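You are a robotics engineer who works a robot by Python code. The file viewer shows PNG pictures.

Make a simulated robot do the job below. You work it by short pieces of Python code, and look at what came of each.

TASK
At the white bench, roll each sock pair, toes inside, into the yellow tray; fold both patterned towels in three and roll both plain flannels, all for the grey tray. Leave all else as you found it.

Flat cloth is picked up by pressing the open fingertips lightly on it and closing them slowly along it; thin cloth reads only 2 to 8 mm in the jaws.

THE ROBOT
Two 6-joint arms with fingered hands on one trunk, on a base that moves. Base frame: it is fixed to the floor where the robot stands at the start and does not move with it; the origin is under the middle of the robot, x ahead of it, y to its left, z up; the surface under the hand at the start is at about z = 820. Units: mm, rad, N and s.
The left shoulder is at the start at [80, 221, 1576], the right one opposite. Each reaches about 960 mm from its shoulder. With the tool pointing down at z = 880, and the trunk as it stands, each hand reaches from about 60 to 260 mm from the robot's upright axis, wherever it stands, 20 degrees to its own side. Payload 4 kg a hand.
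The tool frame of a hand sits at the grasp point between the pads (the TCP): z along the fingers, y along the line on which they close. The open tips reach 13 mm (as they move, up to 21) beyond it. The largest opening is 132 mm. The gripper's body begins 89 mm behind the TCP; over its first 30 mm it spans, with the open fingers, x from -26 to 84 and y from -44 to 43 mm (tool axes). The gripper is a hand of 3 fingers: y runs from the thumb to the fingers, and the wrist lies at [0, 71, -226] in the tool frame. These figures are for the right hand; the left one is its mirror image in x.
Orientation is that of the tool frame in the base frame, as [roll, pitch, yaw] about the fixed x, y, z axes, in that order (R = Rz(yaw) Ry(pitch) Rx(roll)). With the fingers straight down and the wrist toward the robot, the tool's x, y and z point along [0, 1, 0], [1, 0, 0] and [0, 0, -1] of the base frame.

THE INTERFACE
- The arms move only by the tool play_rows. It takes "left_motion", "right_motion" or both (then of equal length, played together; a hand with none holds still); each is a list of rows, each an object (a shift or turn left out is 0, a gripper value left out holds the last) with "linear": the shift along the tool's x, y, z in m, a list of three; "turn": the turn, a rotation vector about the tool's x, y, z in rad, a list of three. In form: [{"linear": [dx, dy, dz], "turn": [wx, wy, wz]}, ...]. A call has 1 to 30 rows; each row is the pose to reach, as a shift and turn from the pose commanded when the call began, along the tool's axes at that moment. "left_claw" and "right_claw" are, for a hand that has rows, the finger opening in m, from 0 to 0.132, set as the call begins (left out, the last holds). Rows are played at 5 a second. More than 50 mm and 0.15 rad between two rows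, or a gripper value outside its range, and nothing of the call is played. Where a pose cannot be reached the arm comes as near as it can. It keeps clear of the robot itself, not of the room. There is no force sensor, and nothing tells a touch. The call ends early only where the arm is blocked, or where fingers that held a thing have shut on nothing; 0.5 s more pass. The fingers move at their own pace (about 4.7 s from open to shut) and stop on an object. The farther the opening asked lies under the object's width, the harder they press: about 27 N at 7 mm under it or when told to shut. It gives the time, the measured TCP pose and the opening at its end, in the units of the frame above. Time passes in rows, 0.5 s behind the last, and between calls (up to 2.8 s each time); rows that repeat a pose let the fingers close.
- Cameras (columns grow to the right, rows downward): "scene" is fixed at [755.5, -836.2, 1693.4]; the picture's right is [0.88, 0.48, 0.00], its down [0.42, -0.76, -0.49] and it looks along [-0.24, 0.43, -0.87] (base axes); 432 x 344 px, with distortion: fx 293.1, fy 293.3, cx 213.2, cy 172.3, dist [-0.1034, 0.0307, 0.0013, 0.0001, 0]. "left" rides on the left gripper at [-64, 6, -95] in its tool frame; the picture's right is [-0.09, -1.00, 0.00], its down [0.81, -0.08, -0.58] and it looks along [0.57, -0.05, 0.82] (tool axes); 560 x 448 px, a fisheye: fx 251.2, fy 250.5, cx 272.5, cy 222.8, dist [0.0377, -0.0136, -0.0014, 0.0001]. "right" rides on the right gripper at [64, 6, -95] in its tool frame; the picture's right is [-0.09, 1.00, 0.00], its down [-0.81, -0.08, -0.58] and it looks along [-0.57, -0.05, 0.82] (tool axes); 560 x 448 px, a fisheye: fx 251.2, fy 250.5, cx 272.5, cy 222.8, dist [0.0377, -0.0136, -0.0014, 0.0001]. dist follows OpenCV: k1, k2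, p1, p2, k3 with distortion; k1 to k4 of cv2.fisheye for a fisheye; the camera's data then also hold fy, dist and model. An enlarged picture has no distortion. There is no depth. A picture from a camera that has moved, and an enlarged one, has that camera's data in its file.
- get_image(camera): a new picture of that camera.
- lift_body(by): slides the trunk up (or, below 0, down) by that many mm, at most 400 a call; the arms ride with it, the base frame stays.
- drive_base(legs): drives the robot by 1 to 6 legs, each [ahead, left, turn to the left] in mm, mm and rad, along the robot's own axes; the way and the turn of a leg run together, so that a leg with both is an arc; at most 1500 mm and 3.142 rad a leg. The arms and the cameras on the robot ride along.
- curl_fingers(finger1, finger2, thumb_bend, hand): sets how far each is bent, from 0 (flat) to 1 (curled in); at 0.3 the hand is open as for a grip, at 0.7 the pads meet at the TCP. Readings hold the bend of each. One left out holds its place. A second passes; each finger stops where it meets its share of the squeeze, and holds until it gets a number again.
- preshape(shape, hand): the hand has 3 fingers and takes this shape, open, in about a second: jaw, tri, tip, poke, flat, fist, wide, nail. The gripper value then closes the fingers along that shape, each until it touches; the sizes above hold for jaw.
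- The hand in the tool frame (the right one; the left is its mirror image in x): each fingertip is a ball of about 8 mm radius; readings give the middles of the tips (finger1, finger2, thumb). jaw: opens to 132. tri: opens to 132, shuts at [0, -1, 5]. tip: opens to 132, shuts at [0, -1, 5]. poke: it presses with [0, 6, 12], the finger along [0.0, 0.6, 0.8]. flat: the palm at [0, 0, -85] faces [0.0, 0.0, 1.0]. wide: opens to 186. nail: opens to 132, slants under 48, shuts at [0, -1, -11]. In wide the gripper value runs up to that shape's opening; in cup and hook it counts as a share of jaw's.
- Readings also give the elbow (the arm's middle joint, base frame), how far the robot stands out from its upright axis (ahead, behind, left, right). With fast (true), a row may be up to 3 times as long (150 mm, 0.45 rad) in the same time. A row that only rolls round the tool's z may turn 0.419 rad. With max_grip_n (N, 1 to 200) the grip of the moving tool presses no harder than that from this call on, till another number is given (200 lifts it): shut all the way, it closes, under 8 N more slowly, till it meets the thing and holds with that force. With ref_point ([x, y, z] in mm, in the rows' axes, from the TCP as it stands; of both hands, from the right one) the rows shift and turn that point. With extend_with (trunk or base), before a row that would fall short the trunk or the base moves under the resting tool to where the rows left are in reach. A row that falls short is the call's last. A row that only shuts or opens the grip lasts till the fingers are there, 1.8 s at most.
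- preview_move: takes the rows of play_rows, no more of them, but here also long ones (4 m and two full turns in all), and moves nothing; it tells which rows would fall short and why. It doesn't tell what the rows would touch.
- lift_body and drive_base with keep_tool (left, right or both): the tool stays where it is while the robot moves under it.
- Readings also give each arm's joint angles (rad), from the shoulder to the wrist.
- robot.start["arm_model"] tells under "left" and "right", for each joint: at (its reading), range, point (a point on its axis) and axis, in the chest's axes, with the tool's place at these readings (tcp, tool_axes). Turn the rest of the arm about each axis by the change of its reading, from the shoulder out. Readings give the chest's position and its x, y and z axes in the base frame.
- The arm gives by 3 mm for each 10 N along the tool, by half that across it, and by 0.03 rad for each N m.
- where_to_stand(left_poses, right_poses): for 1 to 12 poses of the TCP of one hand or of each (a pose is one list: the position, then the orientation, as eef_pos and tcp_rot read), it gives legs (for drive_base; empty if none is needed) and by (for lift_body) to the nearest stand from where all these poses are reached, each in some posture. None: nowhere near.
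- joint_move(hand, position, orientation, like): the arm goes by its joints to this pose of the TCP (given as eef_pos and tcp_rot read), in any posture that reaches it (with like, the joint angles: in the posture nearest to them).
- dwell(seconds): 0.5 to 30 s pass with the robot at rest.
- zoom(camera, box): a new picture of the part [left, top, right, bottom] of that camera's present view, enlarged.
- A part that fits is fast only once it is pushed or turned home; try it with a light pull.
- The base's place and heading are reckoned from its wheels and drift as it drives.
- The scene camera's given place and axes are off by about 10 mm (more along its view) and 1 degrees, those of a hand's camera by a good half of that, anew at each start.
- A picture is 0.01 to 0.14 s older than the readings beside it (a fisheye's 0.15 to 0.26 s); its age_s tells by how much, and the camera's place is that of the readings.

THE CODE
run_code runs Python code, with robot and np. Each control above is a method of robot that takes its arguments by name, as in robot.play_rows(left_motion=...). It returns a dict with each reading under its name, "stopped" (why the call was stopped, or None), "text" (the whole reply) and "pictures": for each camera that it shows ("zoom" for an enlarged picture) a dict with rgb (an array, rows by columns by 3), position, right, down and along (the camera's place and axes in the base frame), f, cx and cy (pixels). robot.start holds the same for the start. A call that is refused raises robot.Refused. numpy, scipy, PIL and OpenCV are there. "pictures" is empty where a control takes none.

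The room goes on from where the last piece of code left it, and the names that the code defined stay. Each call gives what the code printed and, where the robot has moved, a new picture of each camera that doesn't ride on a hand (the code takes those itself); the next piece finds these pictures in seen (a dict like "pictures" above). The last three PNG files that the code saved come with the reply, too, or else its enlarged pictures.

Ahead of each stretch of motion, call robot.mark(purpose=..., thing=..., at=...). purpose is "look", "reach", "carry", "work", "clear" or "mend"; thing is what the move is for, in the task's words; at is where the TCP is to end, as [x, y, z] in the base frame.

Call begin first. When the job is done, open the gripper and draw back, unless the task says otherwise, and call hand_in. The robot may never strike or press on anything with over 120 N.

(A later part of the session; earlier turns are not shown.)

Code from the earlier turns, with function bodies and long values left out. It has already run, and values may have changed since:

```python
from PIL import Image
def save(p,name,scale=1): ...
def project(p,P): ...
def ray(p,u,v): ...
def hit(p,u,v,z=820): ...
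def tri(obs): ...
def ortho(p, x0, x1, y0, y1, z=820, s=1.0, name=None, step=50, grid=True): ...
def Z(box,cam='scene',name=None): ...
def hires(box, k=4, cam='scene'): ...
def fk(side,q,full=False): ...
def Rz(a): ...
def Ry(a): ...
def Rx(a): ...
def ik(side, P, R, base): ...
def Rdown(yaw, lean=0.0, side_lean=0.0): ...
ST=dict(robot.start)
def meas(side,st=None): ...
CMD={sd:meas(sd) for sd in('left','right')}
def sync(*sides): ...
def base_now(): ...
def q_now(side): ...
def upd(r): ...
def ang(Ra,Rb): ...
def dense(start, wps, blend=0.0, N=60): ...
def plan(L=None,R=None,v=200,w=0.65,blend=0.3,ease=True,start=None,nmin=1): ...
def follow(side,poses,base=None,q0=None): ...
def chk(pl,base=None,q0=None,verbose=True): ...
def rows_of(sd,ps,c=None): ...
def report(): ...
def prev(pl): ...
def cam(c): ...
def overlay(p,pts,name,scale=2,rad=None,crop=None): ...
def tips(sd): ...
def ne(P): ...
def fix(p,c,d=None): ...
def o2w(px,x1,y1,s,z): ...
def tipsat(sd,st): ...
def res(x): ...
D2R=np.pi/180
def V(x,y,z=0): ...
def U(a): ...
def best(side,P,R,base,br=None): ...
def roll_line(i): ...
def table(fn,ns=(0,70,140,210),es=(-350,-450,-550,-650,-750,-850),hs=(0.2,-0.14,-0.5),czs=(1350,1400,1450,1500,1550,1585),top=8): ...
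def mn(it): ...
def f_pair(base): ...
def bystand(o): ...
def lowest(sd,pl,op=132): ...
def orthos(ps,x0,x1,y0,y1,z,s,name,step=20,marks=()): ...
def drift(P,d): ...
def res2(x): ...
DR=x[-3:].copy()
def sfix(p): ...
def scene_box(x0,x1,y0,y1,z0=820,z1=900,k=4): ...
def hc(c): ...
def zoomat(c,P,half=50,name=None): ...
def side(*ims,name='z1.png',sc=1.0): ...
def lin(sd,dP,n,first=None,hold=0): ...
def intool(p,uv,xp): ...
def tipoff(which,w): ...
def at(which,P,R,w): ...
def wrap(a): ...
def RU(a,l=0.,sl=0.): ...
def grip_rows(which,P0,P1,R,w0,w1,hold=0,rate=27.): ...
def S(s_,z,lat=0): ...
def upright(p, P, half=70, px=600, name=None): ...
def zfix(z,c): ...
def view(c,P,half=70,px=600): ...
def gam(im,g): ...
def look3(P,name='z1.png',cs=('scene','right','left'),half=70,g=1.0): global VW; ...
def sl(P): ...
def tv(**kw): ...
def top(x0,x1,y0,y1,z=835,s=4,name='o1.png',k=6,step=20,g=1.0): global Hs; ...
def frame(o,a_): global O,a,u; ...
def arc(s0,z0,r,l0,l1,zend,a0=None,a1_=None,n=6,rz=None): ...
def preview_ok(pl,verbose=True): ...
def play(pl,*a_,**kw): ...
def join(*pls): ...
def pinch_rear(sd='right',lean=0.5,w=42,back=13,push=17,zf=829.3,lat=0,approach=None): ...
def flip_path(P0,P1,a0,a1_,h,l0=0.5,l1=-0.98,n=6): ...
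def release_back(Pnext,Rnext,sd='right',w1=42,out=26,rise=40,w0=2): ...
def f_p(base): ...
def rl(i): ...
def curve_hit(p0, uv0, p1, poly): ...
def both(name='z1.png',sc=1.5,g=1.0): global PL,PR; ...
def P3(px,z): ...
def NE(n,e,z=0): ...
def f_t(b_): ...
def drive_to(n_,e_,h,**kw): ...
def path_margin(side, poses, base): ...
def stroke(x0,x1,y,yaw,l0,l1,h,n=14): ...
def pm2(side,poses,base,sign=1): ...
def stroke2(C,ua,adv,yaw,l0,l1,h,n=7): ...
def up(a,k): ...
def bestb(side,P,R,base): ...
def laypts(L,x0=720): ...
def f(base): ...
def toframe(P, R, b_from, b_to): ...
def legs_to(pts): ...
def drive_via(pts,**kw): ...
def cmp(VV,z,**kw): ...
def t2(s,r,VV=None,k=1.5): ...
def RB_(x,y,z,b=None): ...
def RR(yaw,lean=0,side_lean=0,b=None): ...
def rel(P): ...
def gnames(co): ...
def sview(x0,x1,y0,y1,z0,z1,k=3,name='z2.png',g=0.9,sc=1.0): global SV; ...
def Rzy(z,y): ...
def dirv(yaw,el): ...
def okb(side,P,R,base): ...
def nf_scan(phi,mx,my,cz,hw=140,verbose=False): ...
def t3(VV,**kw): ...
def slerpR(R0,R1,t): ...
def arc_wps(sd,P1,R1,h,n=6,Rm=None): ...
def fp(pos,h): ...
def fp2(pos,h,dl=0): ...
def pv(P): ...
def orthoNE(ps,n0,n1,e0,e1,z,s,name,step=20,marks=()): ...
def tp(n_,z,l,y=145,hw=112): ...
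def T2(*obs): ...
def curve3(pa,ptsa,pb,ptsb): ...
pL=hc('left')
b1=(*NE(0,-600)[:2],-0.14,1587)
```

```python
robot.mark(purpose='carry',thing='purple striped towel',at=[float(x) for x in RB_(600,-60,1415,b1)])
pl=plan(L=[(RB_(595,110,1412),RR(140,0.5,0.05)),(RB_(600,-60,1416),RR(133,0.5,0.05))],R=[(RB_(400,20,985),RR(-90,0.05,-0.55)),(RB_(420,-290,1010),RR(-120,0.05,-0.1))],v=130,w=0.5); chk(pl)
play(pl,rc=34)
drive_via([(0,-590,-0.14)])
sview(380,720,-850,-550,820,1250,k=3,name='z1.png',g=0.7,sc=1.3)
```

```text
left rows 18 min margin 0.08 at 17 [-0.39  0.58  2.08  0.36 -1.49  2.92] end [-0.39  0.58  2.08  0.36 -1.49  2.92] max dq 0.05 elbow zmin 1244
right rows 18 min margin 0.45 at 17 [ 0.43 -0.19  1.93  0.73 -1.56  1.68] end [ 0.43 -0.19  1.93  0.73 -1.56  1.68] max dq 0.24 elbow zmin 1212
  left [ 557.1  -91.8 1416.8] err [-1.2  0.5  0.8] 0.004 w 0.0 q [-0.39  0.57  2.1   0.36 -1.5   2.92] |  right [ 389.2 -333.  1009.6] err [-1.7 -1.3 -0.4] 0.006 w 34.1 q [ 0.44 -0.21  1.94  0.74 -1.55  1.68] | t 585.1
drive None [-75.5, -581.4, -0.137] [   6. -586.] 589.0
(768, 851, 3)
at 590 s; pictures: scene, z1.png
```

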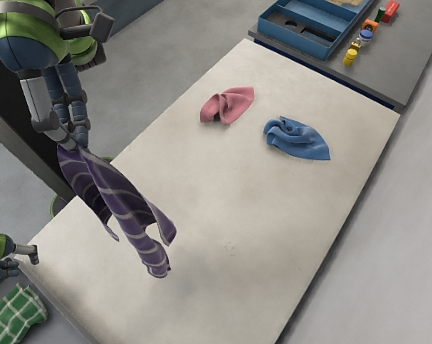

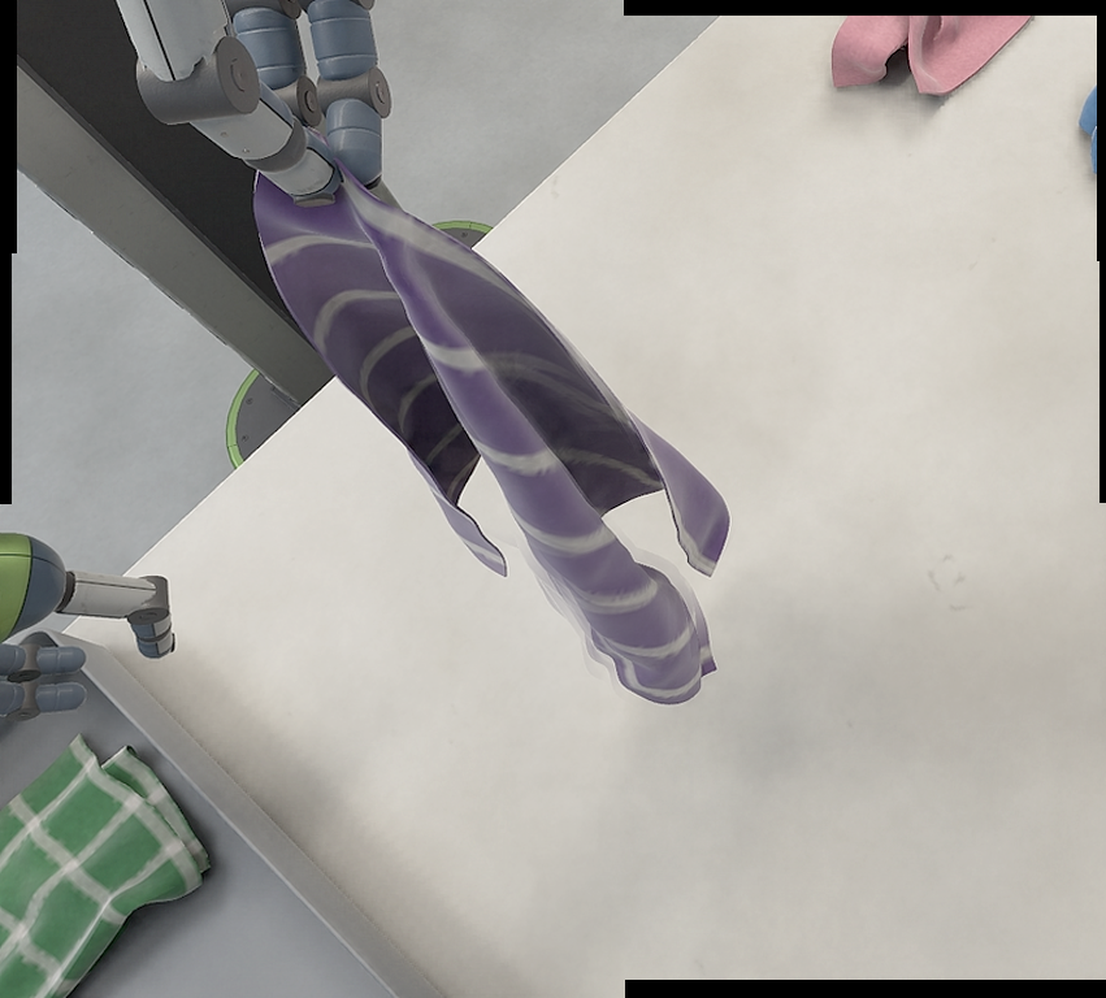

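```python
sview(400,660,-830,-600,850,1300,k=3,name='z1.png',g=0.7,sc=1.3)
both('z2.png',0.75)
report()
```

```text
(685, 721, 3)
  left [ 508.2 -725.2 1416.4] err [0. 0. 0.] 0.000 w 0.0 q [-0.4   0.58  2.09  0.36 -1.5   2.92] |  right [ 298.5 -930.3 1009.2] err [0. 0. 0.] 0.000 w 34.1 q [ 0.44 -0.21  1.94  0.74 -1.55  1.68] | t 589.0
at 594 s; pictures: z1.png, z2.png
```

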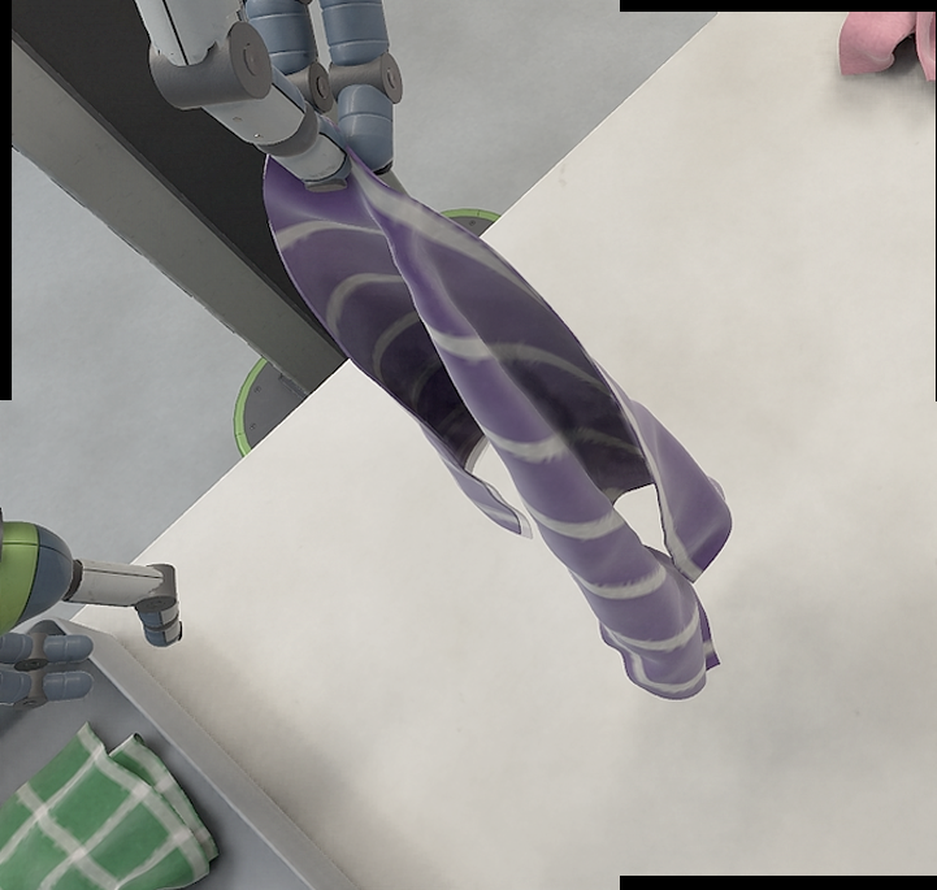

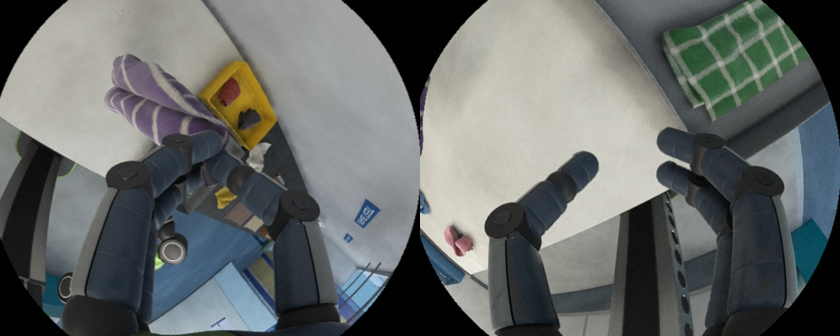

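```python
PLc=meas('left')[0]
def atdist(p,u_,v_,d):
    zs=np.linspace(850,1400,551); Ps=np.array([hit(p,u_,v_,z) for z in zs]); dd=np.linalg.norm(Ps-PLc,axis=1); i=np.argmax(dd<d); return Ps[i]
for nm,uv,d_ in (('D',(525,535),293),('B',(695,582),430),('E',(718,665),520),('ridge4',(575,525),290),('ridge6',(650,645),420),('Dback',(490,432),330),('Bback',(640,490),455)):
    P=atdist(SV,uv[0]/1.3,uv[1]/1.3,d_); r_=P-PLc; print(nm,P.round(),r_.round(),'dir %.0f'%(np.arctan2(r_[1],r_[0])/D2R))
```

```text
D [ 512. -753. 1125.] [   4.  -28. -291.] dir -82
B [ 563. -714.  991.] [  55.   11. -425.] dir 12
E [ 582. -741.  902.] [  74.  -16. -514.] dir -12
ridge4 [ 532. -737. 1128.] [  24.  -12. -288.] dir -26
ridge6 [ 563. -759. 1002.] [  55.  -34. -414.] dir -31
Dback [ 444. -713. 1093.] [ -64.   12. -323.] dir 169
Bback [ 490. -678.  965.] [ -18.   47. -451.] dir 111
at 594 s; pictures: none, as the robot has not moved
```

```python
b2=(*ST['robot x, y, heading'],1500)
st={'left':(CMD['left'][0]-V(0,0,87),CMD['left'][1]),'right':CMD['right']}
Lw=[(RB_(500,15,1215),RR(135,0.4,0.05)),(RB_(410,85,1085),RR(138,0.2,0.0)),(RB_(350,135,985),RR(140,0.0,0.0))]
Rw=[(RB_(430,-270,1005),RR(-120,0.05,-0.1)),(RB_(440,-220,990),RR(-115,0.05,-0.15)),(RB_(450,-170,975),RR(-110,0.05,-0.2))]
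for P,R_ in Lw: print('%.2f'%bestb('left',P,R_,b2))
```

```text
0.14
0.16
0.27
at 594 s; pictures: none, as the robot has not moved
```

```python
robot.mark(purpose='work',thing='purple striped towel',at=[float(x) for x in Lw[-1][0]])
r=upd(robot.lift_body(by=-87,keep_tool='right')); print(r['stopped'],ST['chest position']); sync(); report()
pl=plan(L=Lw,R=Rw,v=150); chk(pl)
play(pl)
sview(250,660,-830,-450,820,1000,k=3,name='z1.png',g=0.7,sc=1.3)
both('z2.png',0.75)
```

```text
None [-74.8, -587.0, 1501.0]
  left [ 508.6 -724.4 1329.9] err [0. 0. 0.] 0.000 w 0.0 q [-0.4   0.58  2.09  0.36 -1.5   2.92] |  right [ 298.9 -930.  1010.5] err [0. 0. 0.] 0.000 w 34.1 q [ 0.44 -0.16  2.16  0.76 -1.74  1.85] | t 595.5
left rows 19 min margin 0.08 at 0 [-0.39  0.56  2.1   0.35 -1.5   2.92] end [-0.17 -0.42  2.3   0.35 -1.27  2.61] max dq 0.07 elbow zmin 1124
right rows 19 min margin 0.26 at 0 [ 0.44 -0.15  2.15  0.75 -1.74  1.86] end [ 0.03 -0.2   2.07  0.64 -1.44  1.89] max dq 0.04 elbow zmin 1124
  left [ 290.  -495.4  984.5] err [ 0.3  0.1 -0.5] 0.004 w 0.0 q [-0.17 -0.42  2.3   0.35 -1.27  2.61] |  right [ 346.6 -810.5  974.1] err [-0.5  0.8 -0.9] 0.003 w 34.1 q [ 0.03 -0.2   2.08  0.64 -1.44  1.89] | t 600.8
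(621, 671, 3)
at 601 s; pictures: scene, z1.png, z2.png
```

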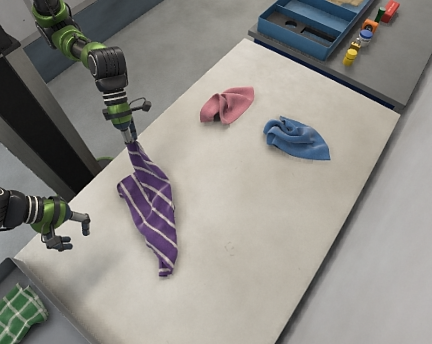

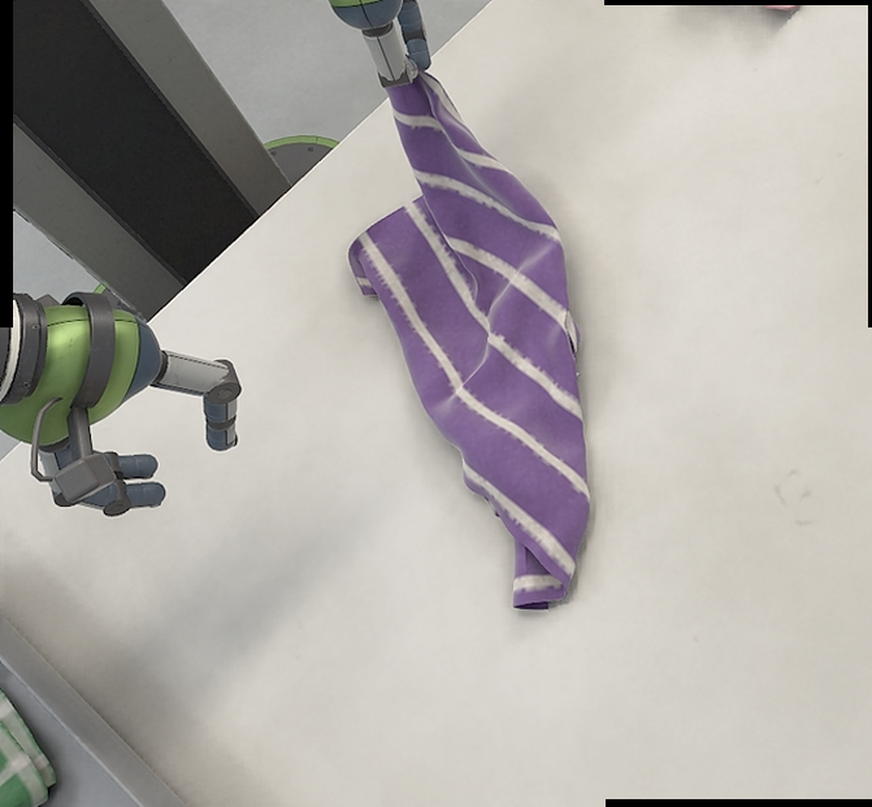

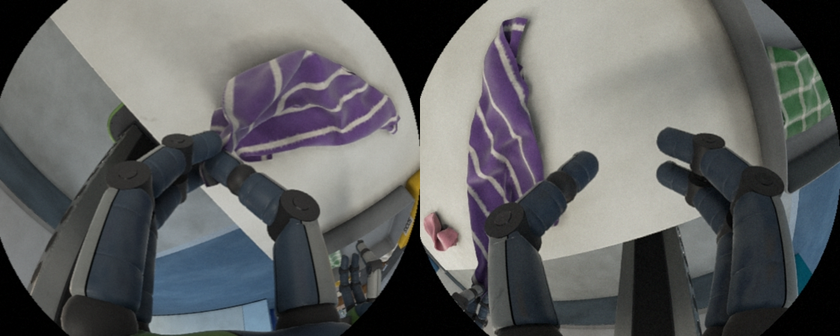

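```python
Dg=hit(SV,362/1.3,270/1.3,835); print(Dg.round(),rel(Dg).round())
look3(Dg,'z1.png',half=70,g=0.7)
```

```text
[ 283. -598.  835.] [358.  32. 835.]
at 601 s; pictures: z1.png
```

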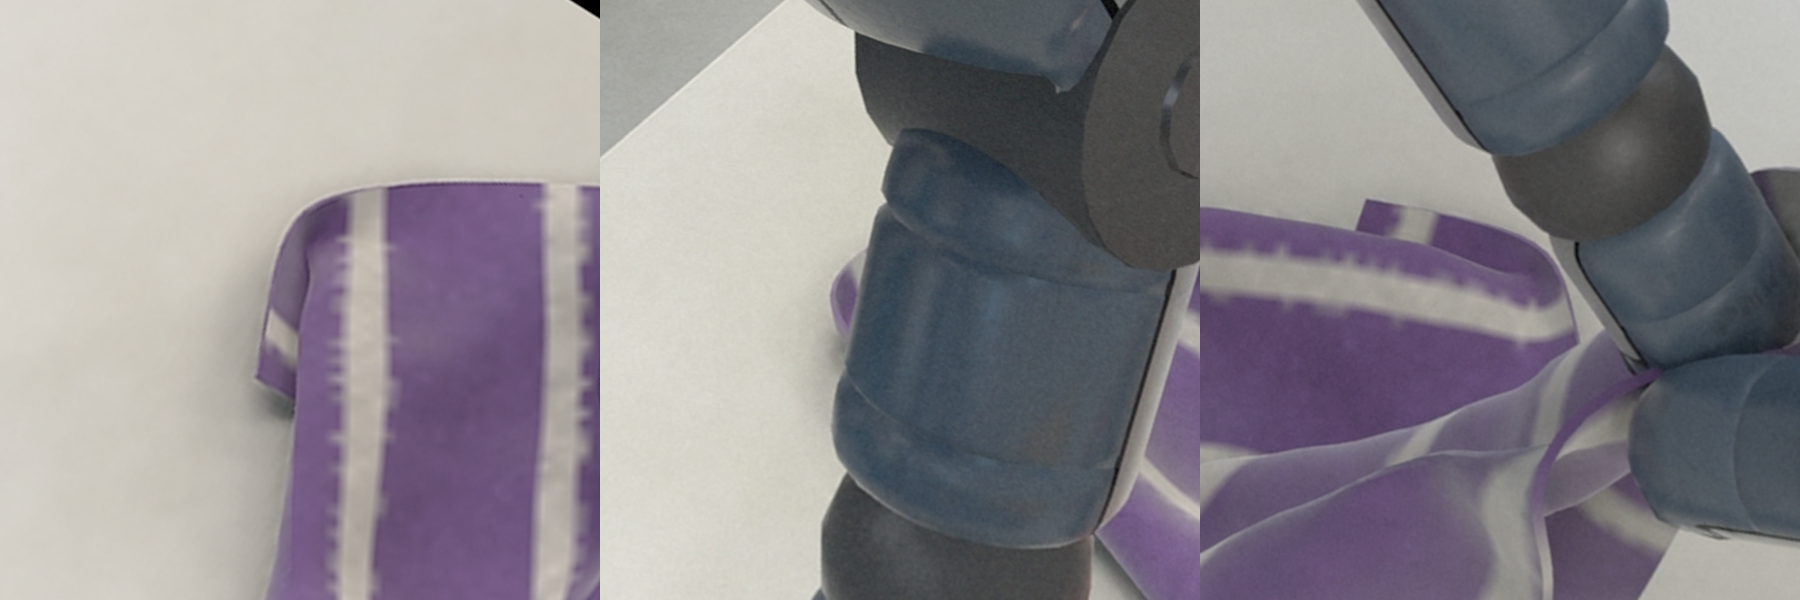

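```python
print('D'); X=cmp(VW,825,scene=(255,378),left=(1366,199))
print('stripe7 end',t3(VW,scene=(268,325),left=(1418,208)))
print('stripe6 end',t3(VW,scene=(368,186),left=(1572,325)))
E=curve3(VW['scene'],[(270,290),(280,245),(300,213),(335,193)],VW['left'],[(1366,199),(1418,208),(1480,222),(1530,243),(1560,275),(1572,325)])
both('z2.png',0.75)
zl=zfix(zoomat('left',V(330,-620,840),110),'left'); Image.fromarray(up(gam(zl['rgb'],0.7),1.5)).save('z1.png')
zr=zfix(zoomat('right',V(330,-620,840),90),'right'); Image.fromarray(up(gam(zr['rgb'],0.7),1.5)).save('z2.png')
```

```text
D
   scene [ 293.4 -613.8  825. ]
   left [ 304.9 -643.9  825. ]
   all [ 308.5 -620.4  854.6] [0.7 0.7]
stripe7 end (array([ 298.3, -612.8,  856.9]), array([0.6, 0.6]))
stripe6 end (array([ 273.4, -575.9,  854.6]), array([1., 1.]))
[ 290.6 -608.6  857. ] [0. 0.] 63
[ 268.3 -596.7  836. ] [0. 0.] 168
[ 276.9 -594.7  860.1] [0.7 0.7] 120
[ 279.9 -587.8  869.7] [0. 0.] 120
at 601 s; pictures: z1.png, z2.png
```

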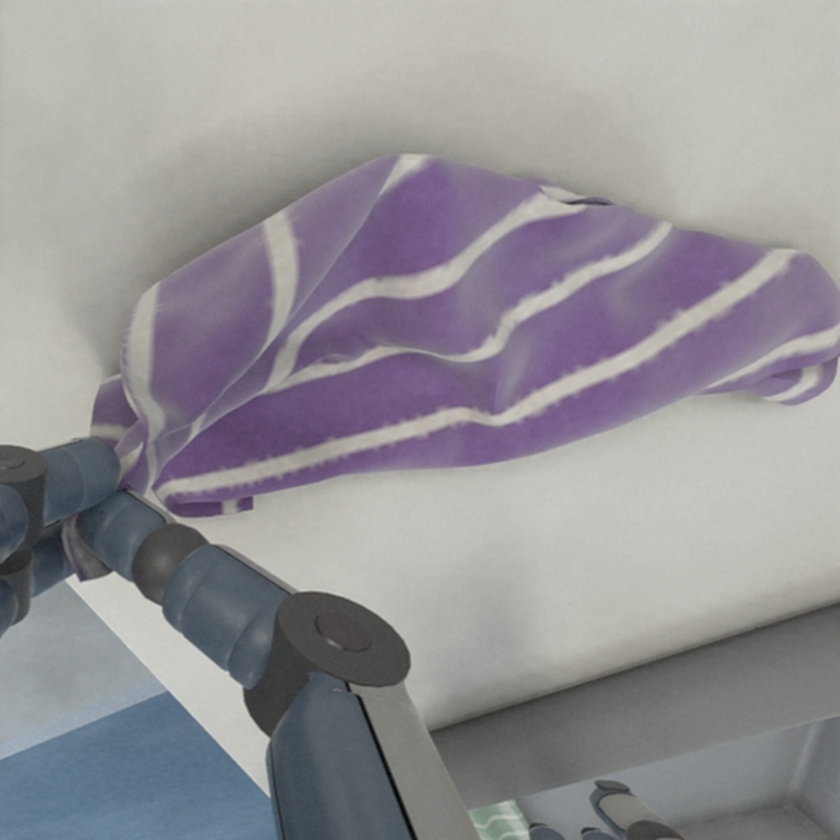

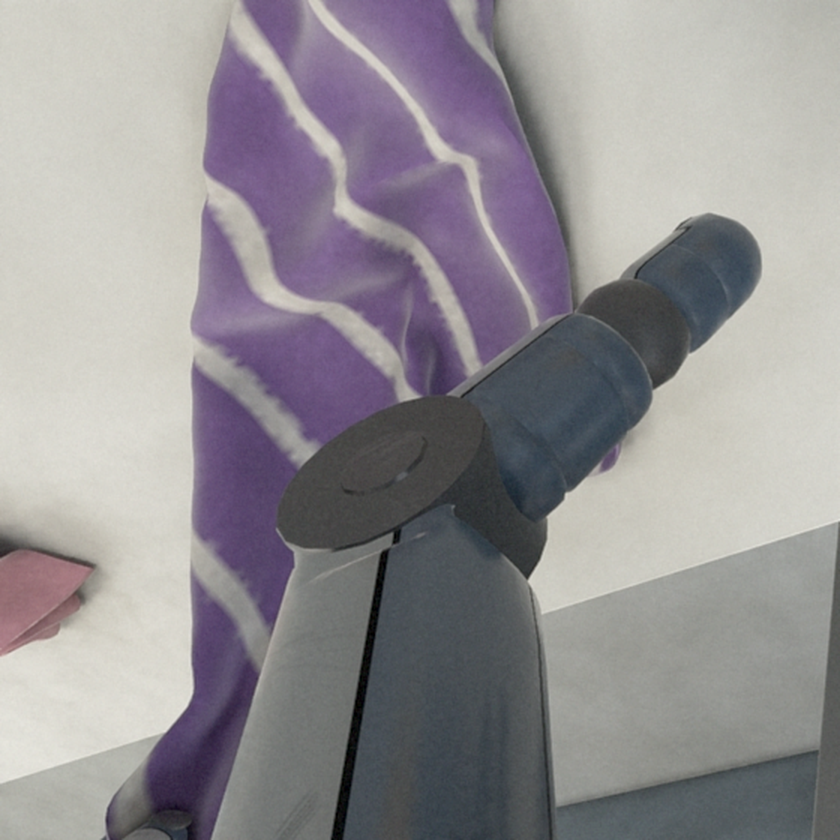

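```python
VD=dict(VW)
Tg=hit(SV,530/1.3,595/1.3,828); print(Tg.round())
look3(Tg,'z1.png',half=50,g=0.7)
```

```text
[ 550. -746.  828.]
at 601 s; pictures: z1.png
```

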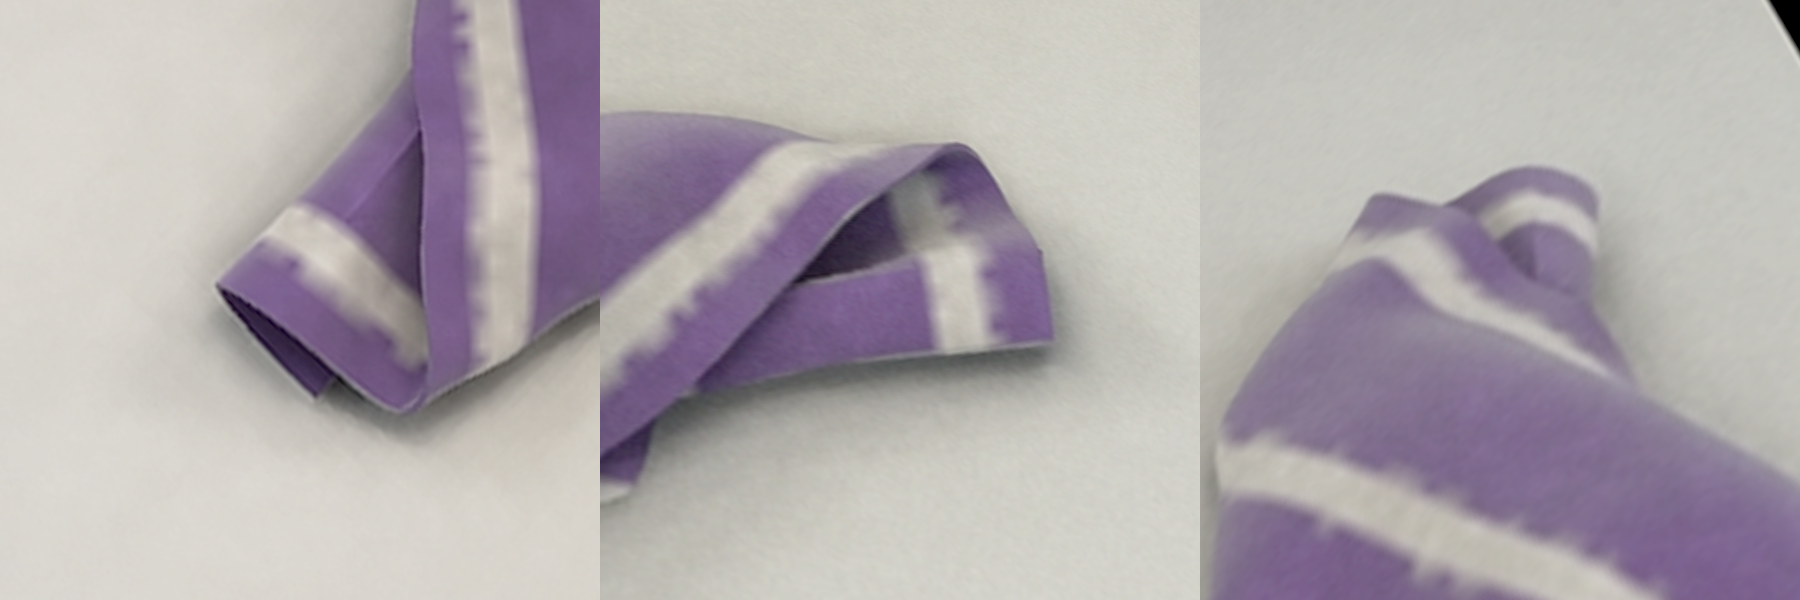

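```python
X=cmp(VW,840,scene=(408,410),right=(957,143),left=(1378,195))
for z in (823,828,833):
    print(z,hit(VW['right'],452,343,z).round(1)-hit(VW['scene'],217,287,z).round(1))
Xh,e_=t3(VW,right=(957,143),left=(1378,195)); print(Xh-hit(VW['scene'],408,410,Xh[2]))
```

```text
scene [ 575.6 -735.   840. ]
   right [ 576.2 -743.6  840. ]
   left [ 574.7 -745.3  840. ]
   hands [ 574.4 -744.3  841.2] [0.6 0.6]
   all [ 574.7 -740.6  841.5] [5.7 3.5 3. ]
823 [ 14.2 -12.6   0. ]
828 [  9.3 -13.6   0. ]
833 [  4.6 -14.6   0. ]
[-1.48008374 -9.24175319  0.        ]
at 601 s; pictures: none, as the robot has not moved
```

```python
d=np.array([-1.5,-9.8,0]); DR[:2]+=d[:2]
VD['scene']=dict(VD['scene']); VD['scene']['position']=VD['scene']['position']+d
print('D',t3(VD,scene=(255,378),left=(1366,199)))
print('stripe7 end',t3(VD,scene=(268,325),left=(1418,208)))
print('stripe6 end',t3(VD,scene=(368,186),left=(1572,325)))
print('long edge in',t3(VD,scene=(295,400),left=(1356,232)))
E=curve3(VD['scene'],[(270,290),(280,245),(300,213),(335,193)],VD['left'],[(1366,199),(1418,208),(1480,222),(1530,243),(1560,275),(1572,325)])
print(rel(t3(VD,scene=(255,378),left=(1366,199))[0]), rel(CMD['left'][0]), rel(CMD['right'][0]))
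```

```text
D (array([ 305.6, -627.9,  847.1]), array([1.7, 1.7]))
stripe7 end (array([ 294.9, -620.2,  849.1]), array([1.7, 1.7]))
stripe6 end (array([ 268.9, -582.6,  845.1]), array([3.3, 3.3]))
long edge in (array([ 311. , -621.3,  843.2]), array([0.4, 0.4]))
[ 279.8 -614.5  840.6] [0. 0.] 90
[ 271.7 -607.6  841.7] [1.4 1.4] 120
[ 272.7 -601.9  851.4] [2.9 2.9] 120
[ 275.7 -594.9  861.1] [2.2 2.2] 120
[383.8797481    5.98322657 847.1       ] [350. 135. 985.] [ 450. -170.  975.]
at 601 s; pictures: none, as the robot has not moved
```

```python
Dc=V(306,-628,846)
Rd=Rdown(-122*D2R,0.5,0.0); yv=V(np.cos(-122*D2R),np.sin(-122*D2R))
Ppre=Dc+V(-8,5,0)+yv*42+V(0,0,22)
robot.mark(purpose='reach',thing='purple striped towel',at=[301,-618,848])
pl=plan(R=[(V(300,-720,910),Rdown(-120*D2R,0.35,-0.05)),(Ppre,Rd)],v=150); chk(pl)
play(pl,rc=26)
look3(Dc,'z1.png',half=45,g=0.7)
```

```text
right rows 10 min margin 0.50 at 0 [ 0.03 -0.2   2.06  0.66 -1.43  1.88] end [-0.18 -0.4   1.76  1.26 -0.94  1.58] max dq 0.09 elbow zmin 1126
  left [ 289.6 -495.6  984.6] err [-0.1 -0.1 -0.4] 0.005 w 0.0 q [-0.17 -0.42  2.3   0.35 -1.27  2.61] |  right [ 275.2 -657.3  867.4] err [-0.5  1.3 -0.6] 0.007 w 26.9 q [-0.2  -0.41  1.76  1.26 -0.92  1.58] | t 603.3
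at 603 s; pictures: scene, z1.png
```

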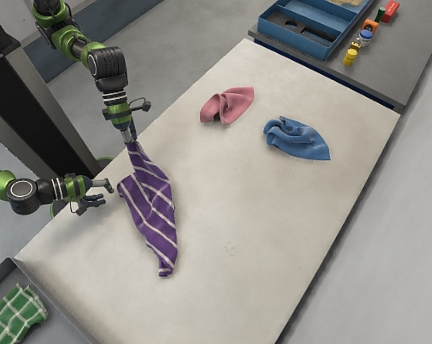

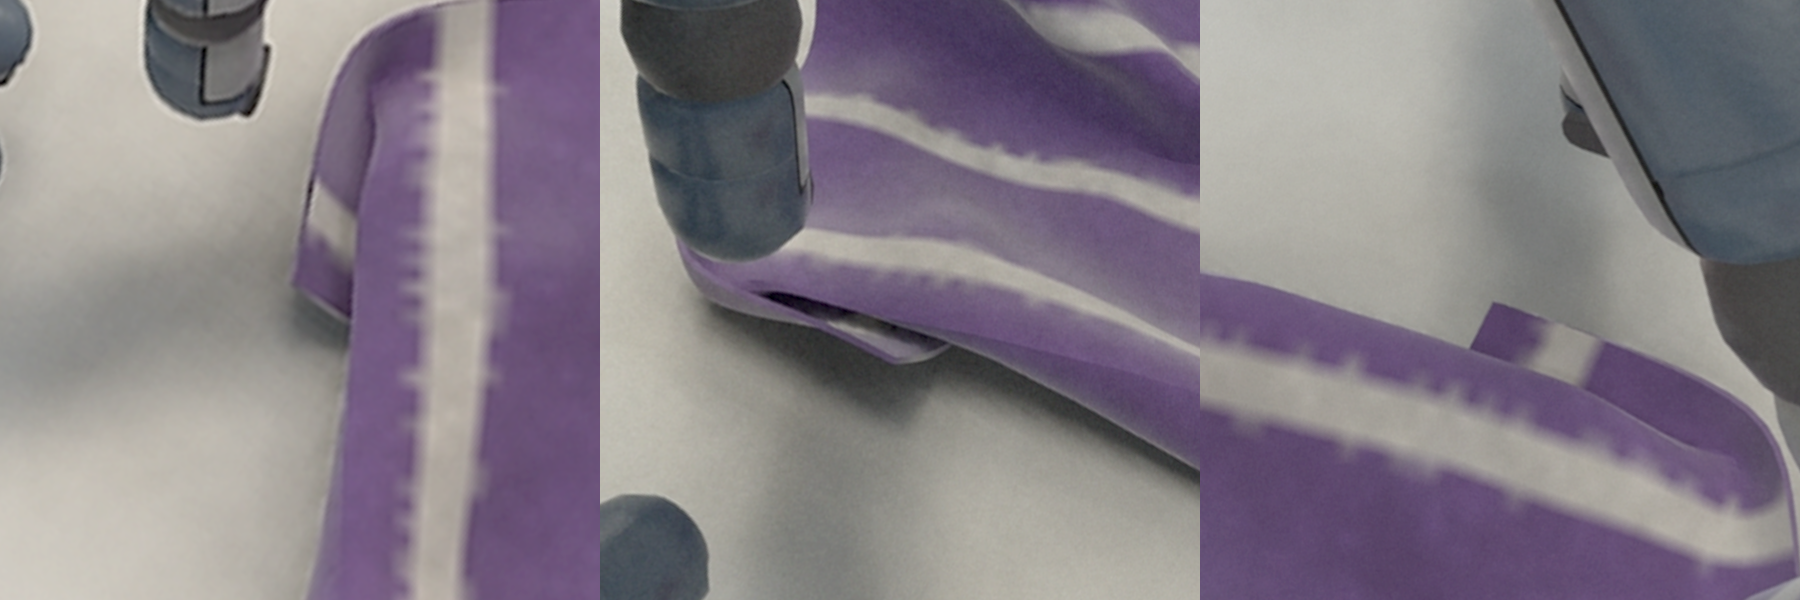

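```python
print('D'); X=cmp(VW,846,scene=(294,287),right=(895,361),left=(1493,303))
print('s7'); X=cmp(VW,846,scene=(312,203),right=(845,337),left=(1574,332))
print('fold');E=curve3(VW['scene'],[(372,120),(358,200),(352,280),(347,360)],VW['left'],[(1700,450),(1590,392),(1470,350),(1350,312),(1240,280)])
print('stripe6');E=curve3(VW['scene'],[(462,100),(460,200),(457,300)],VW['right'],[(790,240),(870,247),(950,258),(1030,280),(1120,322),(1190,355)])
print('long edge',t3(VW,scene=(349,320),right=(945,347),left=(1470,350)))
```

```text
D
   scene [ 303.7 -627.9  846. ]
   right [ 305.  -640.2  846. ]
   left [ 307.1 -627.5  846. ]
   hands [ 305.7 -633.5  838.2] [0.6 0.6]
   all [ 304.6 -630.7  840.7] [4.8 3.7 2.1]
s7
   scene [ 291.1 -619.9  846. ]
   right [ 297.9 -635.4  846. ]
   left [ 295.9 -620.5  846. ]
   hands [ 296.  -627.   837.1] [1.4 1.4]
   all [ 294.2 -623.6  840.7] [6.8 6.  1.1]
fold
[ 278.3 -603.5  838.1] [1.6 1.6] 0
[ 288.1 -611.   836.5] [0. 0.] 30
[ 303.2 -618.2  840.9] [0. 0.] 76
[ 316.6 -624.6  842.6] [0. 0.] 115
stripe6
[ 281.3 -591.   831.1] [6.3 6.3] 0
[ 289.6 -594.5  828.4] [0. 0.] 9
[ 308.3 -603.   833. ] [0.1 0.1] 59
long edge (array([ 310.9, -624.7,  837.3]), array([4.8, 4.6, 0.8]))
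at 603 s; pictures: none, as the robot has not moved
```

```python
Dh=V(305.7,-633.5,838.2); d=Dh-hit(VW['scene'],294,287,Dh[2]); print(d)
DR[:2]+=d[:2]*0.7
VW['scene']=dict(VW['scene']); VW['scene']['position']=VW['scene']['position']+d
print('rim');E=curve3(VW['scene'],[(294,287),(312,180),(322,120),(340,65),(375,28)],VW['left'],[(1493,303),(1574,332),(1640,352),(1700,378),(1750,410),(1785,460),(1797,520)])
print('fold');E=curve3(VW['scene'],[(372,120),(358,200),(352,280),(347,360)],VW['left'],[(1700,450),(1590,392),(1470,350),(1350,312),(1240,280)])
orthos([VW['scene'],VW['left']],255,345,-665,-575,z=838,s=7,name='z1.png',step=10)
```

```text
[ 6.20755608 -7.2646217   0.        ]
rim
[ 305.5 -633.4  837.8] [0. 0.] 2
[ 288.7 -623.6  837.4] [0. 0.] 54
[ 278.8 -617.8  836.3] [0. 0.] 92
[ 269.9 -611.   834.6] [0.3 0.3] 133
[ 271.5 -605.4  843.4] [0.9 0.9] 133
fold
[ 277.6 -608.8  828.6] [0.2 0.2] 0
[ 292.6 -617.5  833.4] [0. 0.] 47
[ 306.4 -624.3  835.6] [0. 0.] 87
[ 320.1 -630.7  837.4] [0. 0.] 126
at 603 s; pictures: z1.png
```

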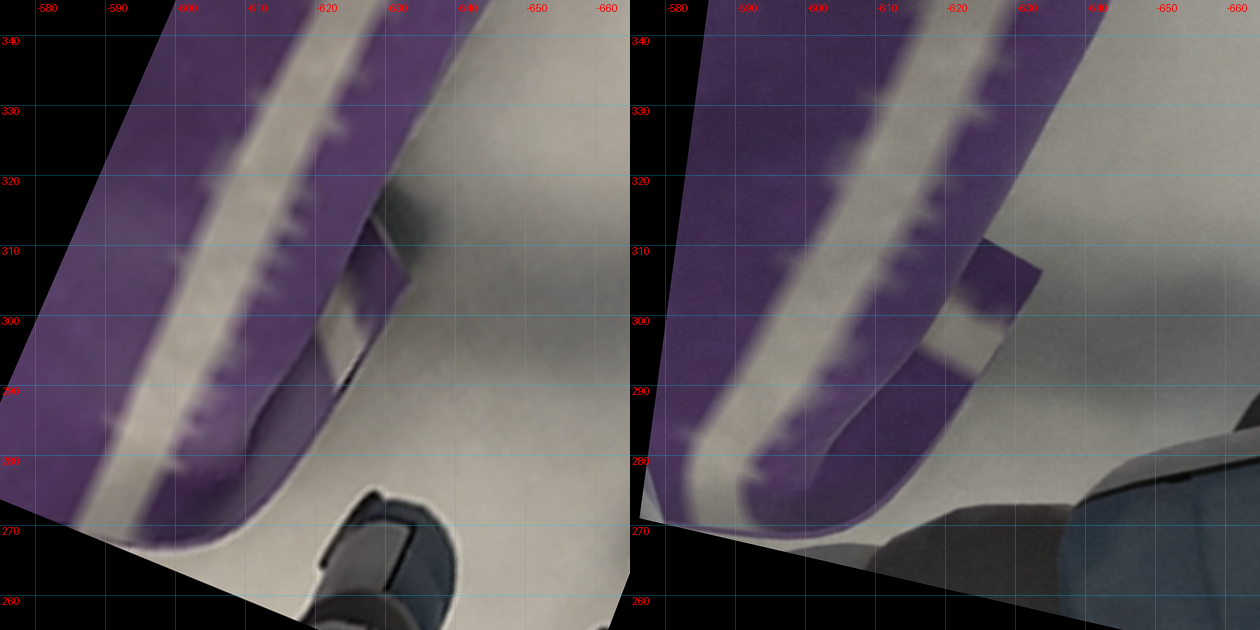

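```python
rim=V(292.8,-625.9); nin=V(0.52,0.854)
def th(s,z,w,ln=0.5,yaw=-121.5): return at('t',rim+nin*s+V(0,0,z),Rdown(yaw*D2R,ln,0),w)
pl=plan(R=[th(1,860,13),th(5,847,13),th(8,843.5,13)],v=45); chk(pl)
play(pl,rc=13)
print(tips('right') if 'tips' in globals() else '')
look3(V(297,-622,838),'z1.png',half=40,g=0.7)
```

```text
right rows 8 min margin 0.76 at 0 [-0.18 -0.4   1.76  1.26 -0.93  1.58] end [-0.29 -0.33  1.63  1.31 -0.83  1.53] max dq 0.03 elbow zmin 1134
  left [ 289.6 -495.5  984.7] err [-0.1 -0.  -0.3] 0.005 w 0.0 q [-0.17 -0.42  2.3   0.35 -1.27  2.61] |  right [ 288.8 -631.2  839.6] err [-0.2  0.9 -0.7] 0.006 w 12.5 q [-0.3  -0.34  1.63  1.31 -0.81  1.53] | t 605.2
[[ 293.26053346 -645.86156513  828.43791466]
 [ 273.57231235 -633.39674531  828.28886217]
 [ 296.55194082 -618.68209653  843.50121855]]
at 605 s; pictures: scene, z1.png
```

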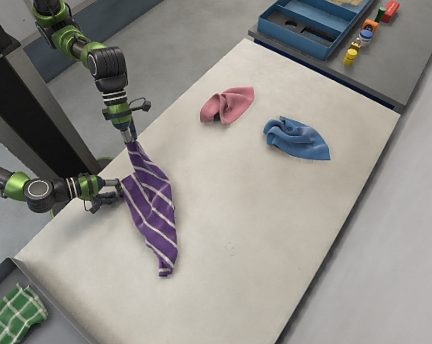

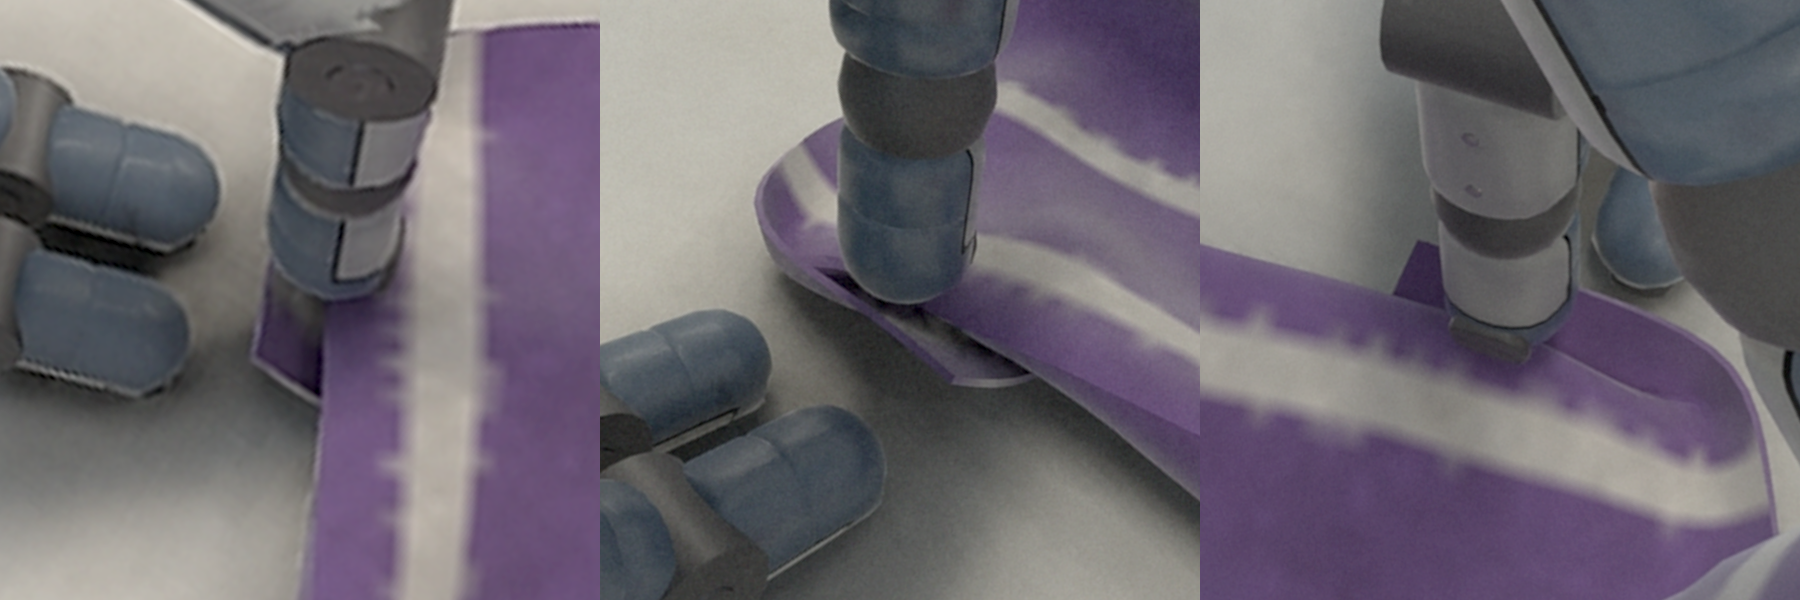

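```python
rows=[th(9,840.5,8),th(9.5,838.5,2),th(10,838,0),th(10,838,0),th(10,838,0)]
play({'right':rows},rc=0)
look3(V(297,-622,835),'z1.png',half=35,g=0.7)
robot.mark(purpose='work',thing='purple striped towel',at=[275,-660,865])
pl=plan(R=[(V(272,-662,868),Rdown(-128*D2R,0.5,0))],v=70); play(pl)
look3(V(280,-650,858),'z2.png',half=50,g=0.7)
```

```text
left [ 289.7 -495.5  984.6] err [ 0.  -0.  -0.4] 0.005 w 0.0 q [-0.17 -0.42  2.3   0.35 -1.27  2.61] |  right [ 292.9 -624.4  837.1] err [-0.1  1.2 -0.8] 0.005 w 0.0 q [-0.33 -0.32  1.61  1.32 -0.78  1.54] | t 606.7
  left [ 289.5 -495.6  984.7] err [-0.2 -0.1 -0.3] 0.005 w 0.0 q [-0.17 -0.42  2.3   0.35 -1.27  2.61] |  right [ 271.6 -660.4  866.7] err [-0.4  1.6 -1.3] 0.002 w 0.0 q [-0.24 -0.45  1.79  1.27 -0.78  1.62] | t 608.5
at 609 s; pictures: scene, z1.png, z2.png
```

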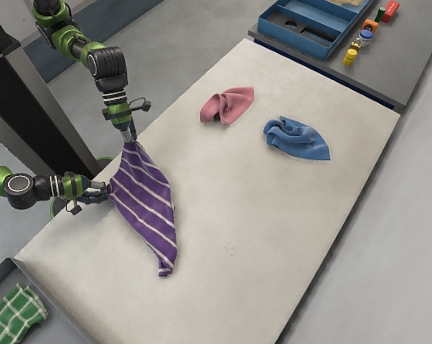

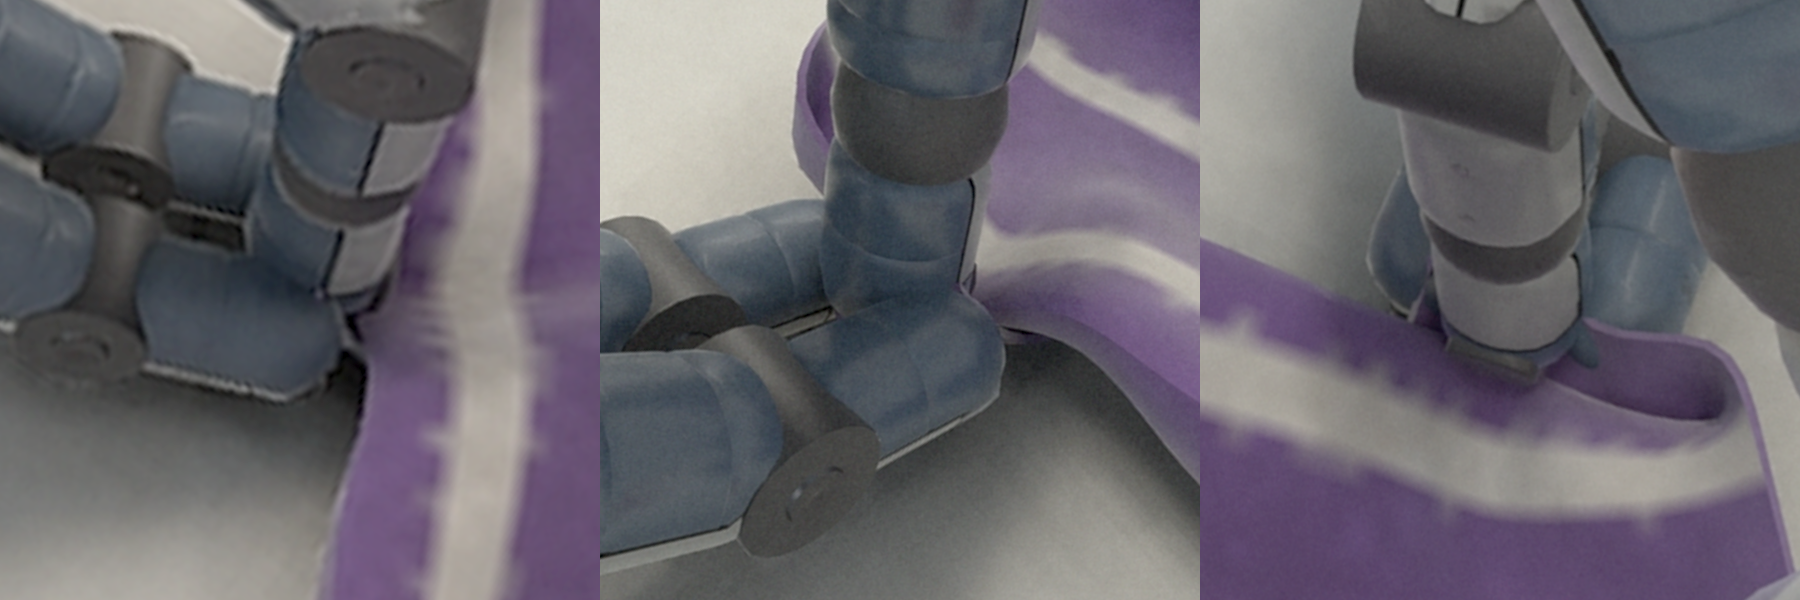

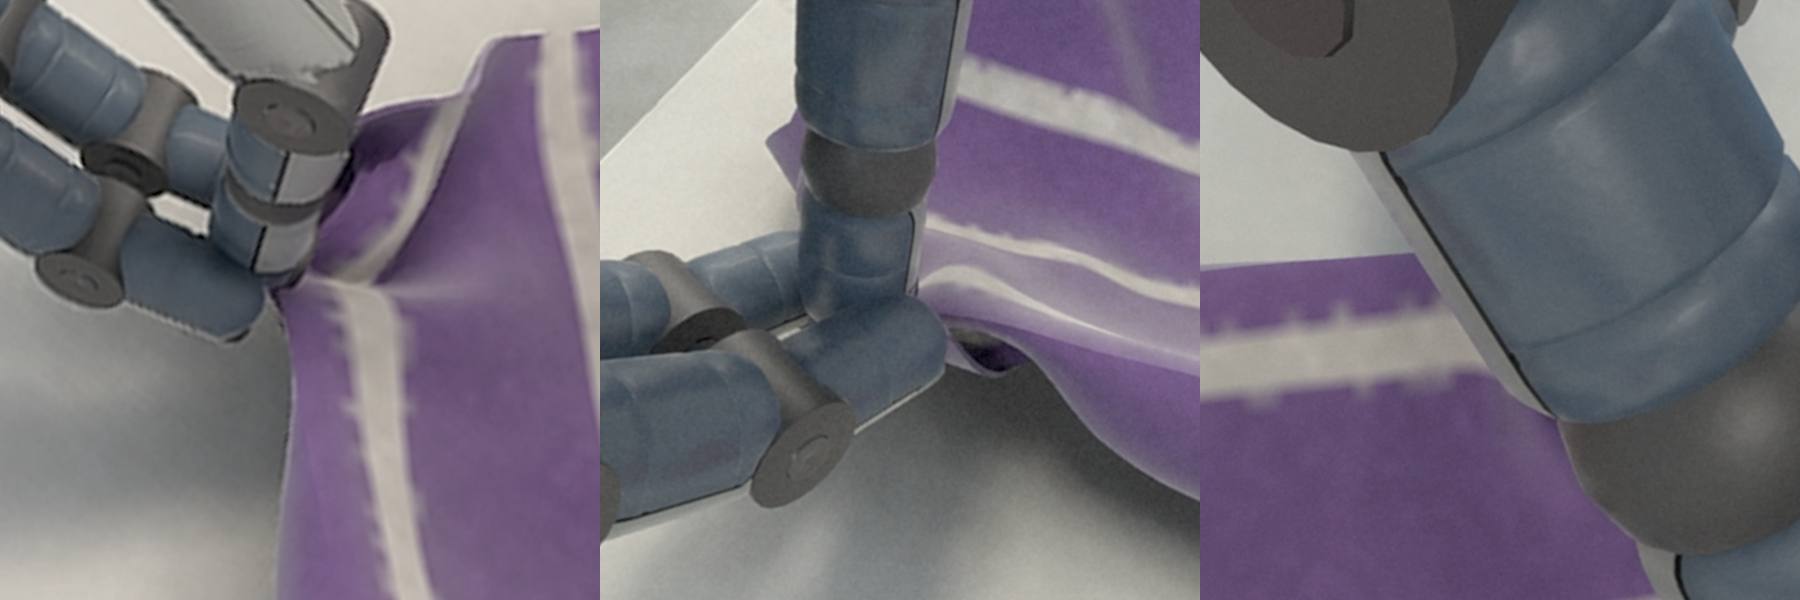

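```python
robot.mark(purpose='mend',thing='purple striped towel',at=[268,-740,868])
Rr=CMD['right'][1]
tl=np.mean(tips('left'),axis=0)
Pt=V(266,-738,868); print(np.linalg.norm(Pt+Rr@V(0,-2,5)-tl))
pl=plan(R=[(Pt,Rr)],v=55); chk(pl)
play(pl,rc=0,max_grip_n=3)
look3(V(275,-725,862),'z2.png',half=55,g=0.7)
sview(200,620,-830,-450,820,1000,k=3,name='z1.png',g=0.7,sc=1.3)
```

```text
265.8242913806109
right rows 10 min margin 0.70 at 3 [-0.08 -0.45  1.79  1.27 -0.93  1.56] end [ 0.17 -0.44  1.78  1.26 -1.16  1.48] max dq 0.05 elbow zmin 1145
  left [ 289.5 -495.6  984.6] err [-0.2 -0.1 -0.4] 0.005 w 0.0 q [-0.17 -0.42  2.3   0.35 -1.27  2.61] |  right [ 265.9 -736.8  867.2] err [-0.1  1.2 -0.8] 0.002 w 0.0 q [ 0.16 -0.45  1.79  1.26 -1.14  1.48] | t 611.2
(614, 663, 3)
at 612 s; pictures: scene, z2.png, z1.png
```

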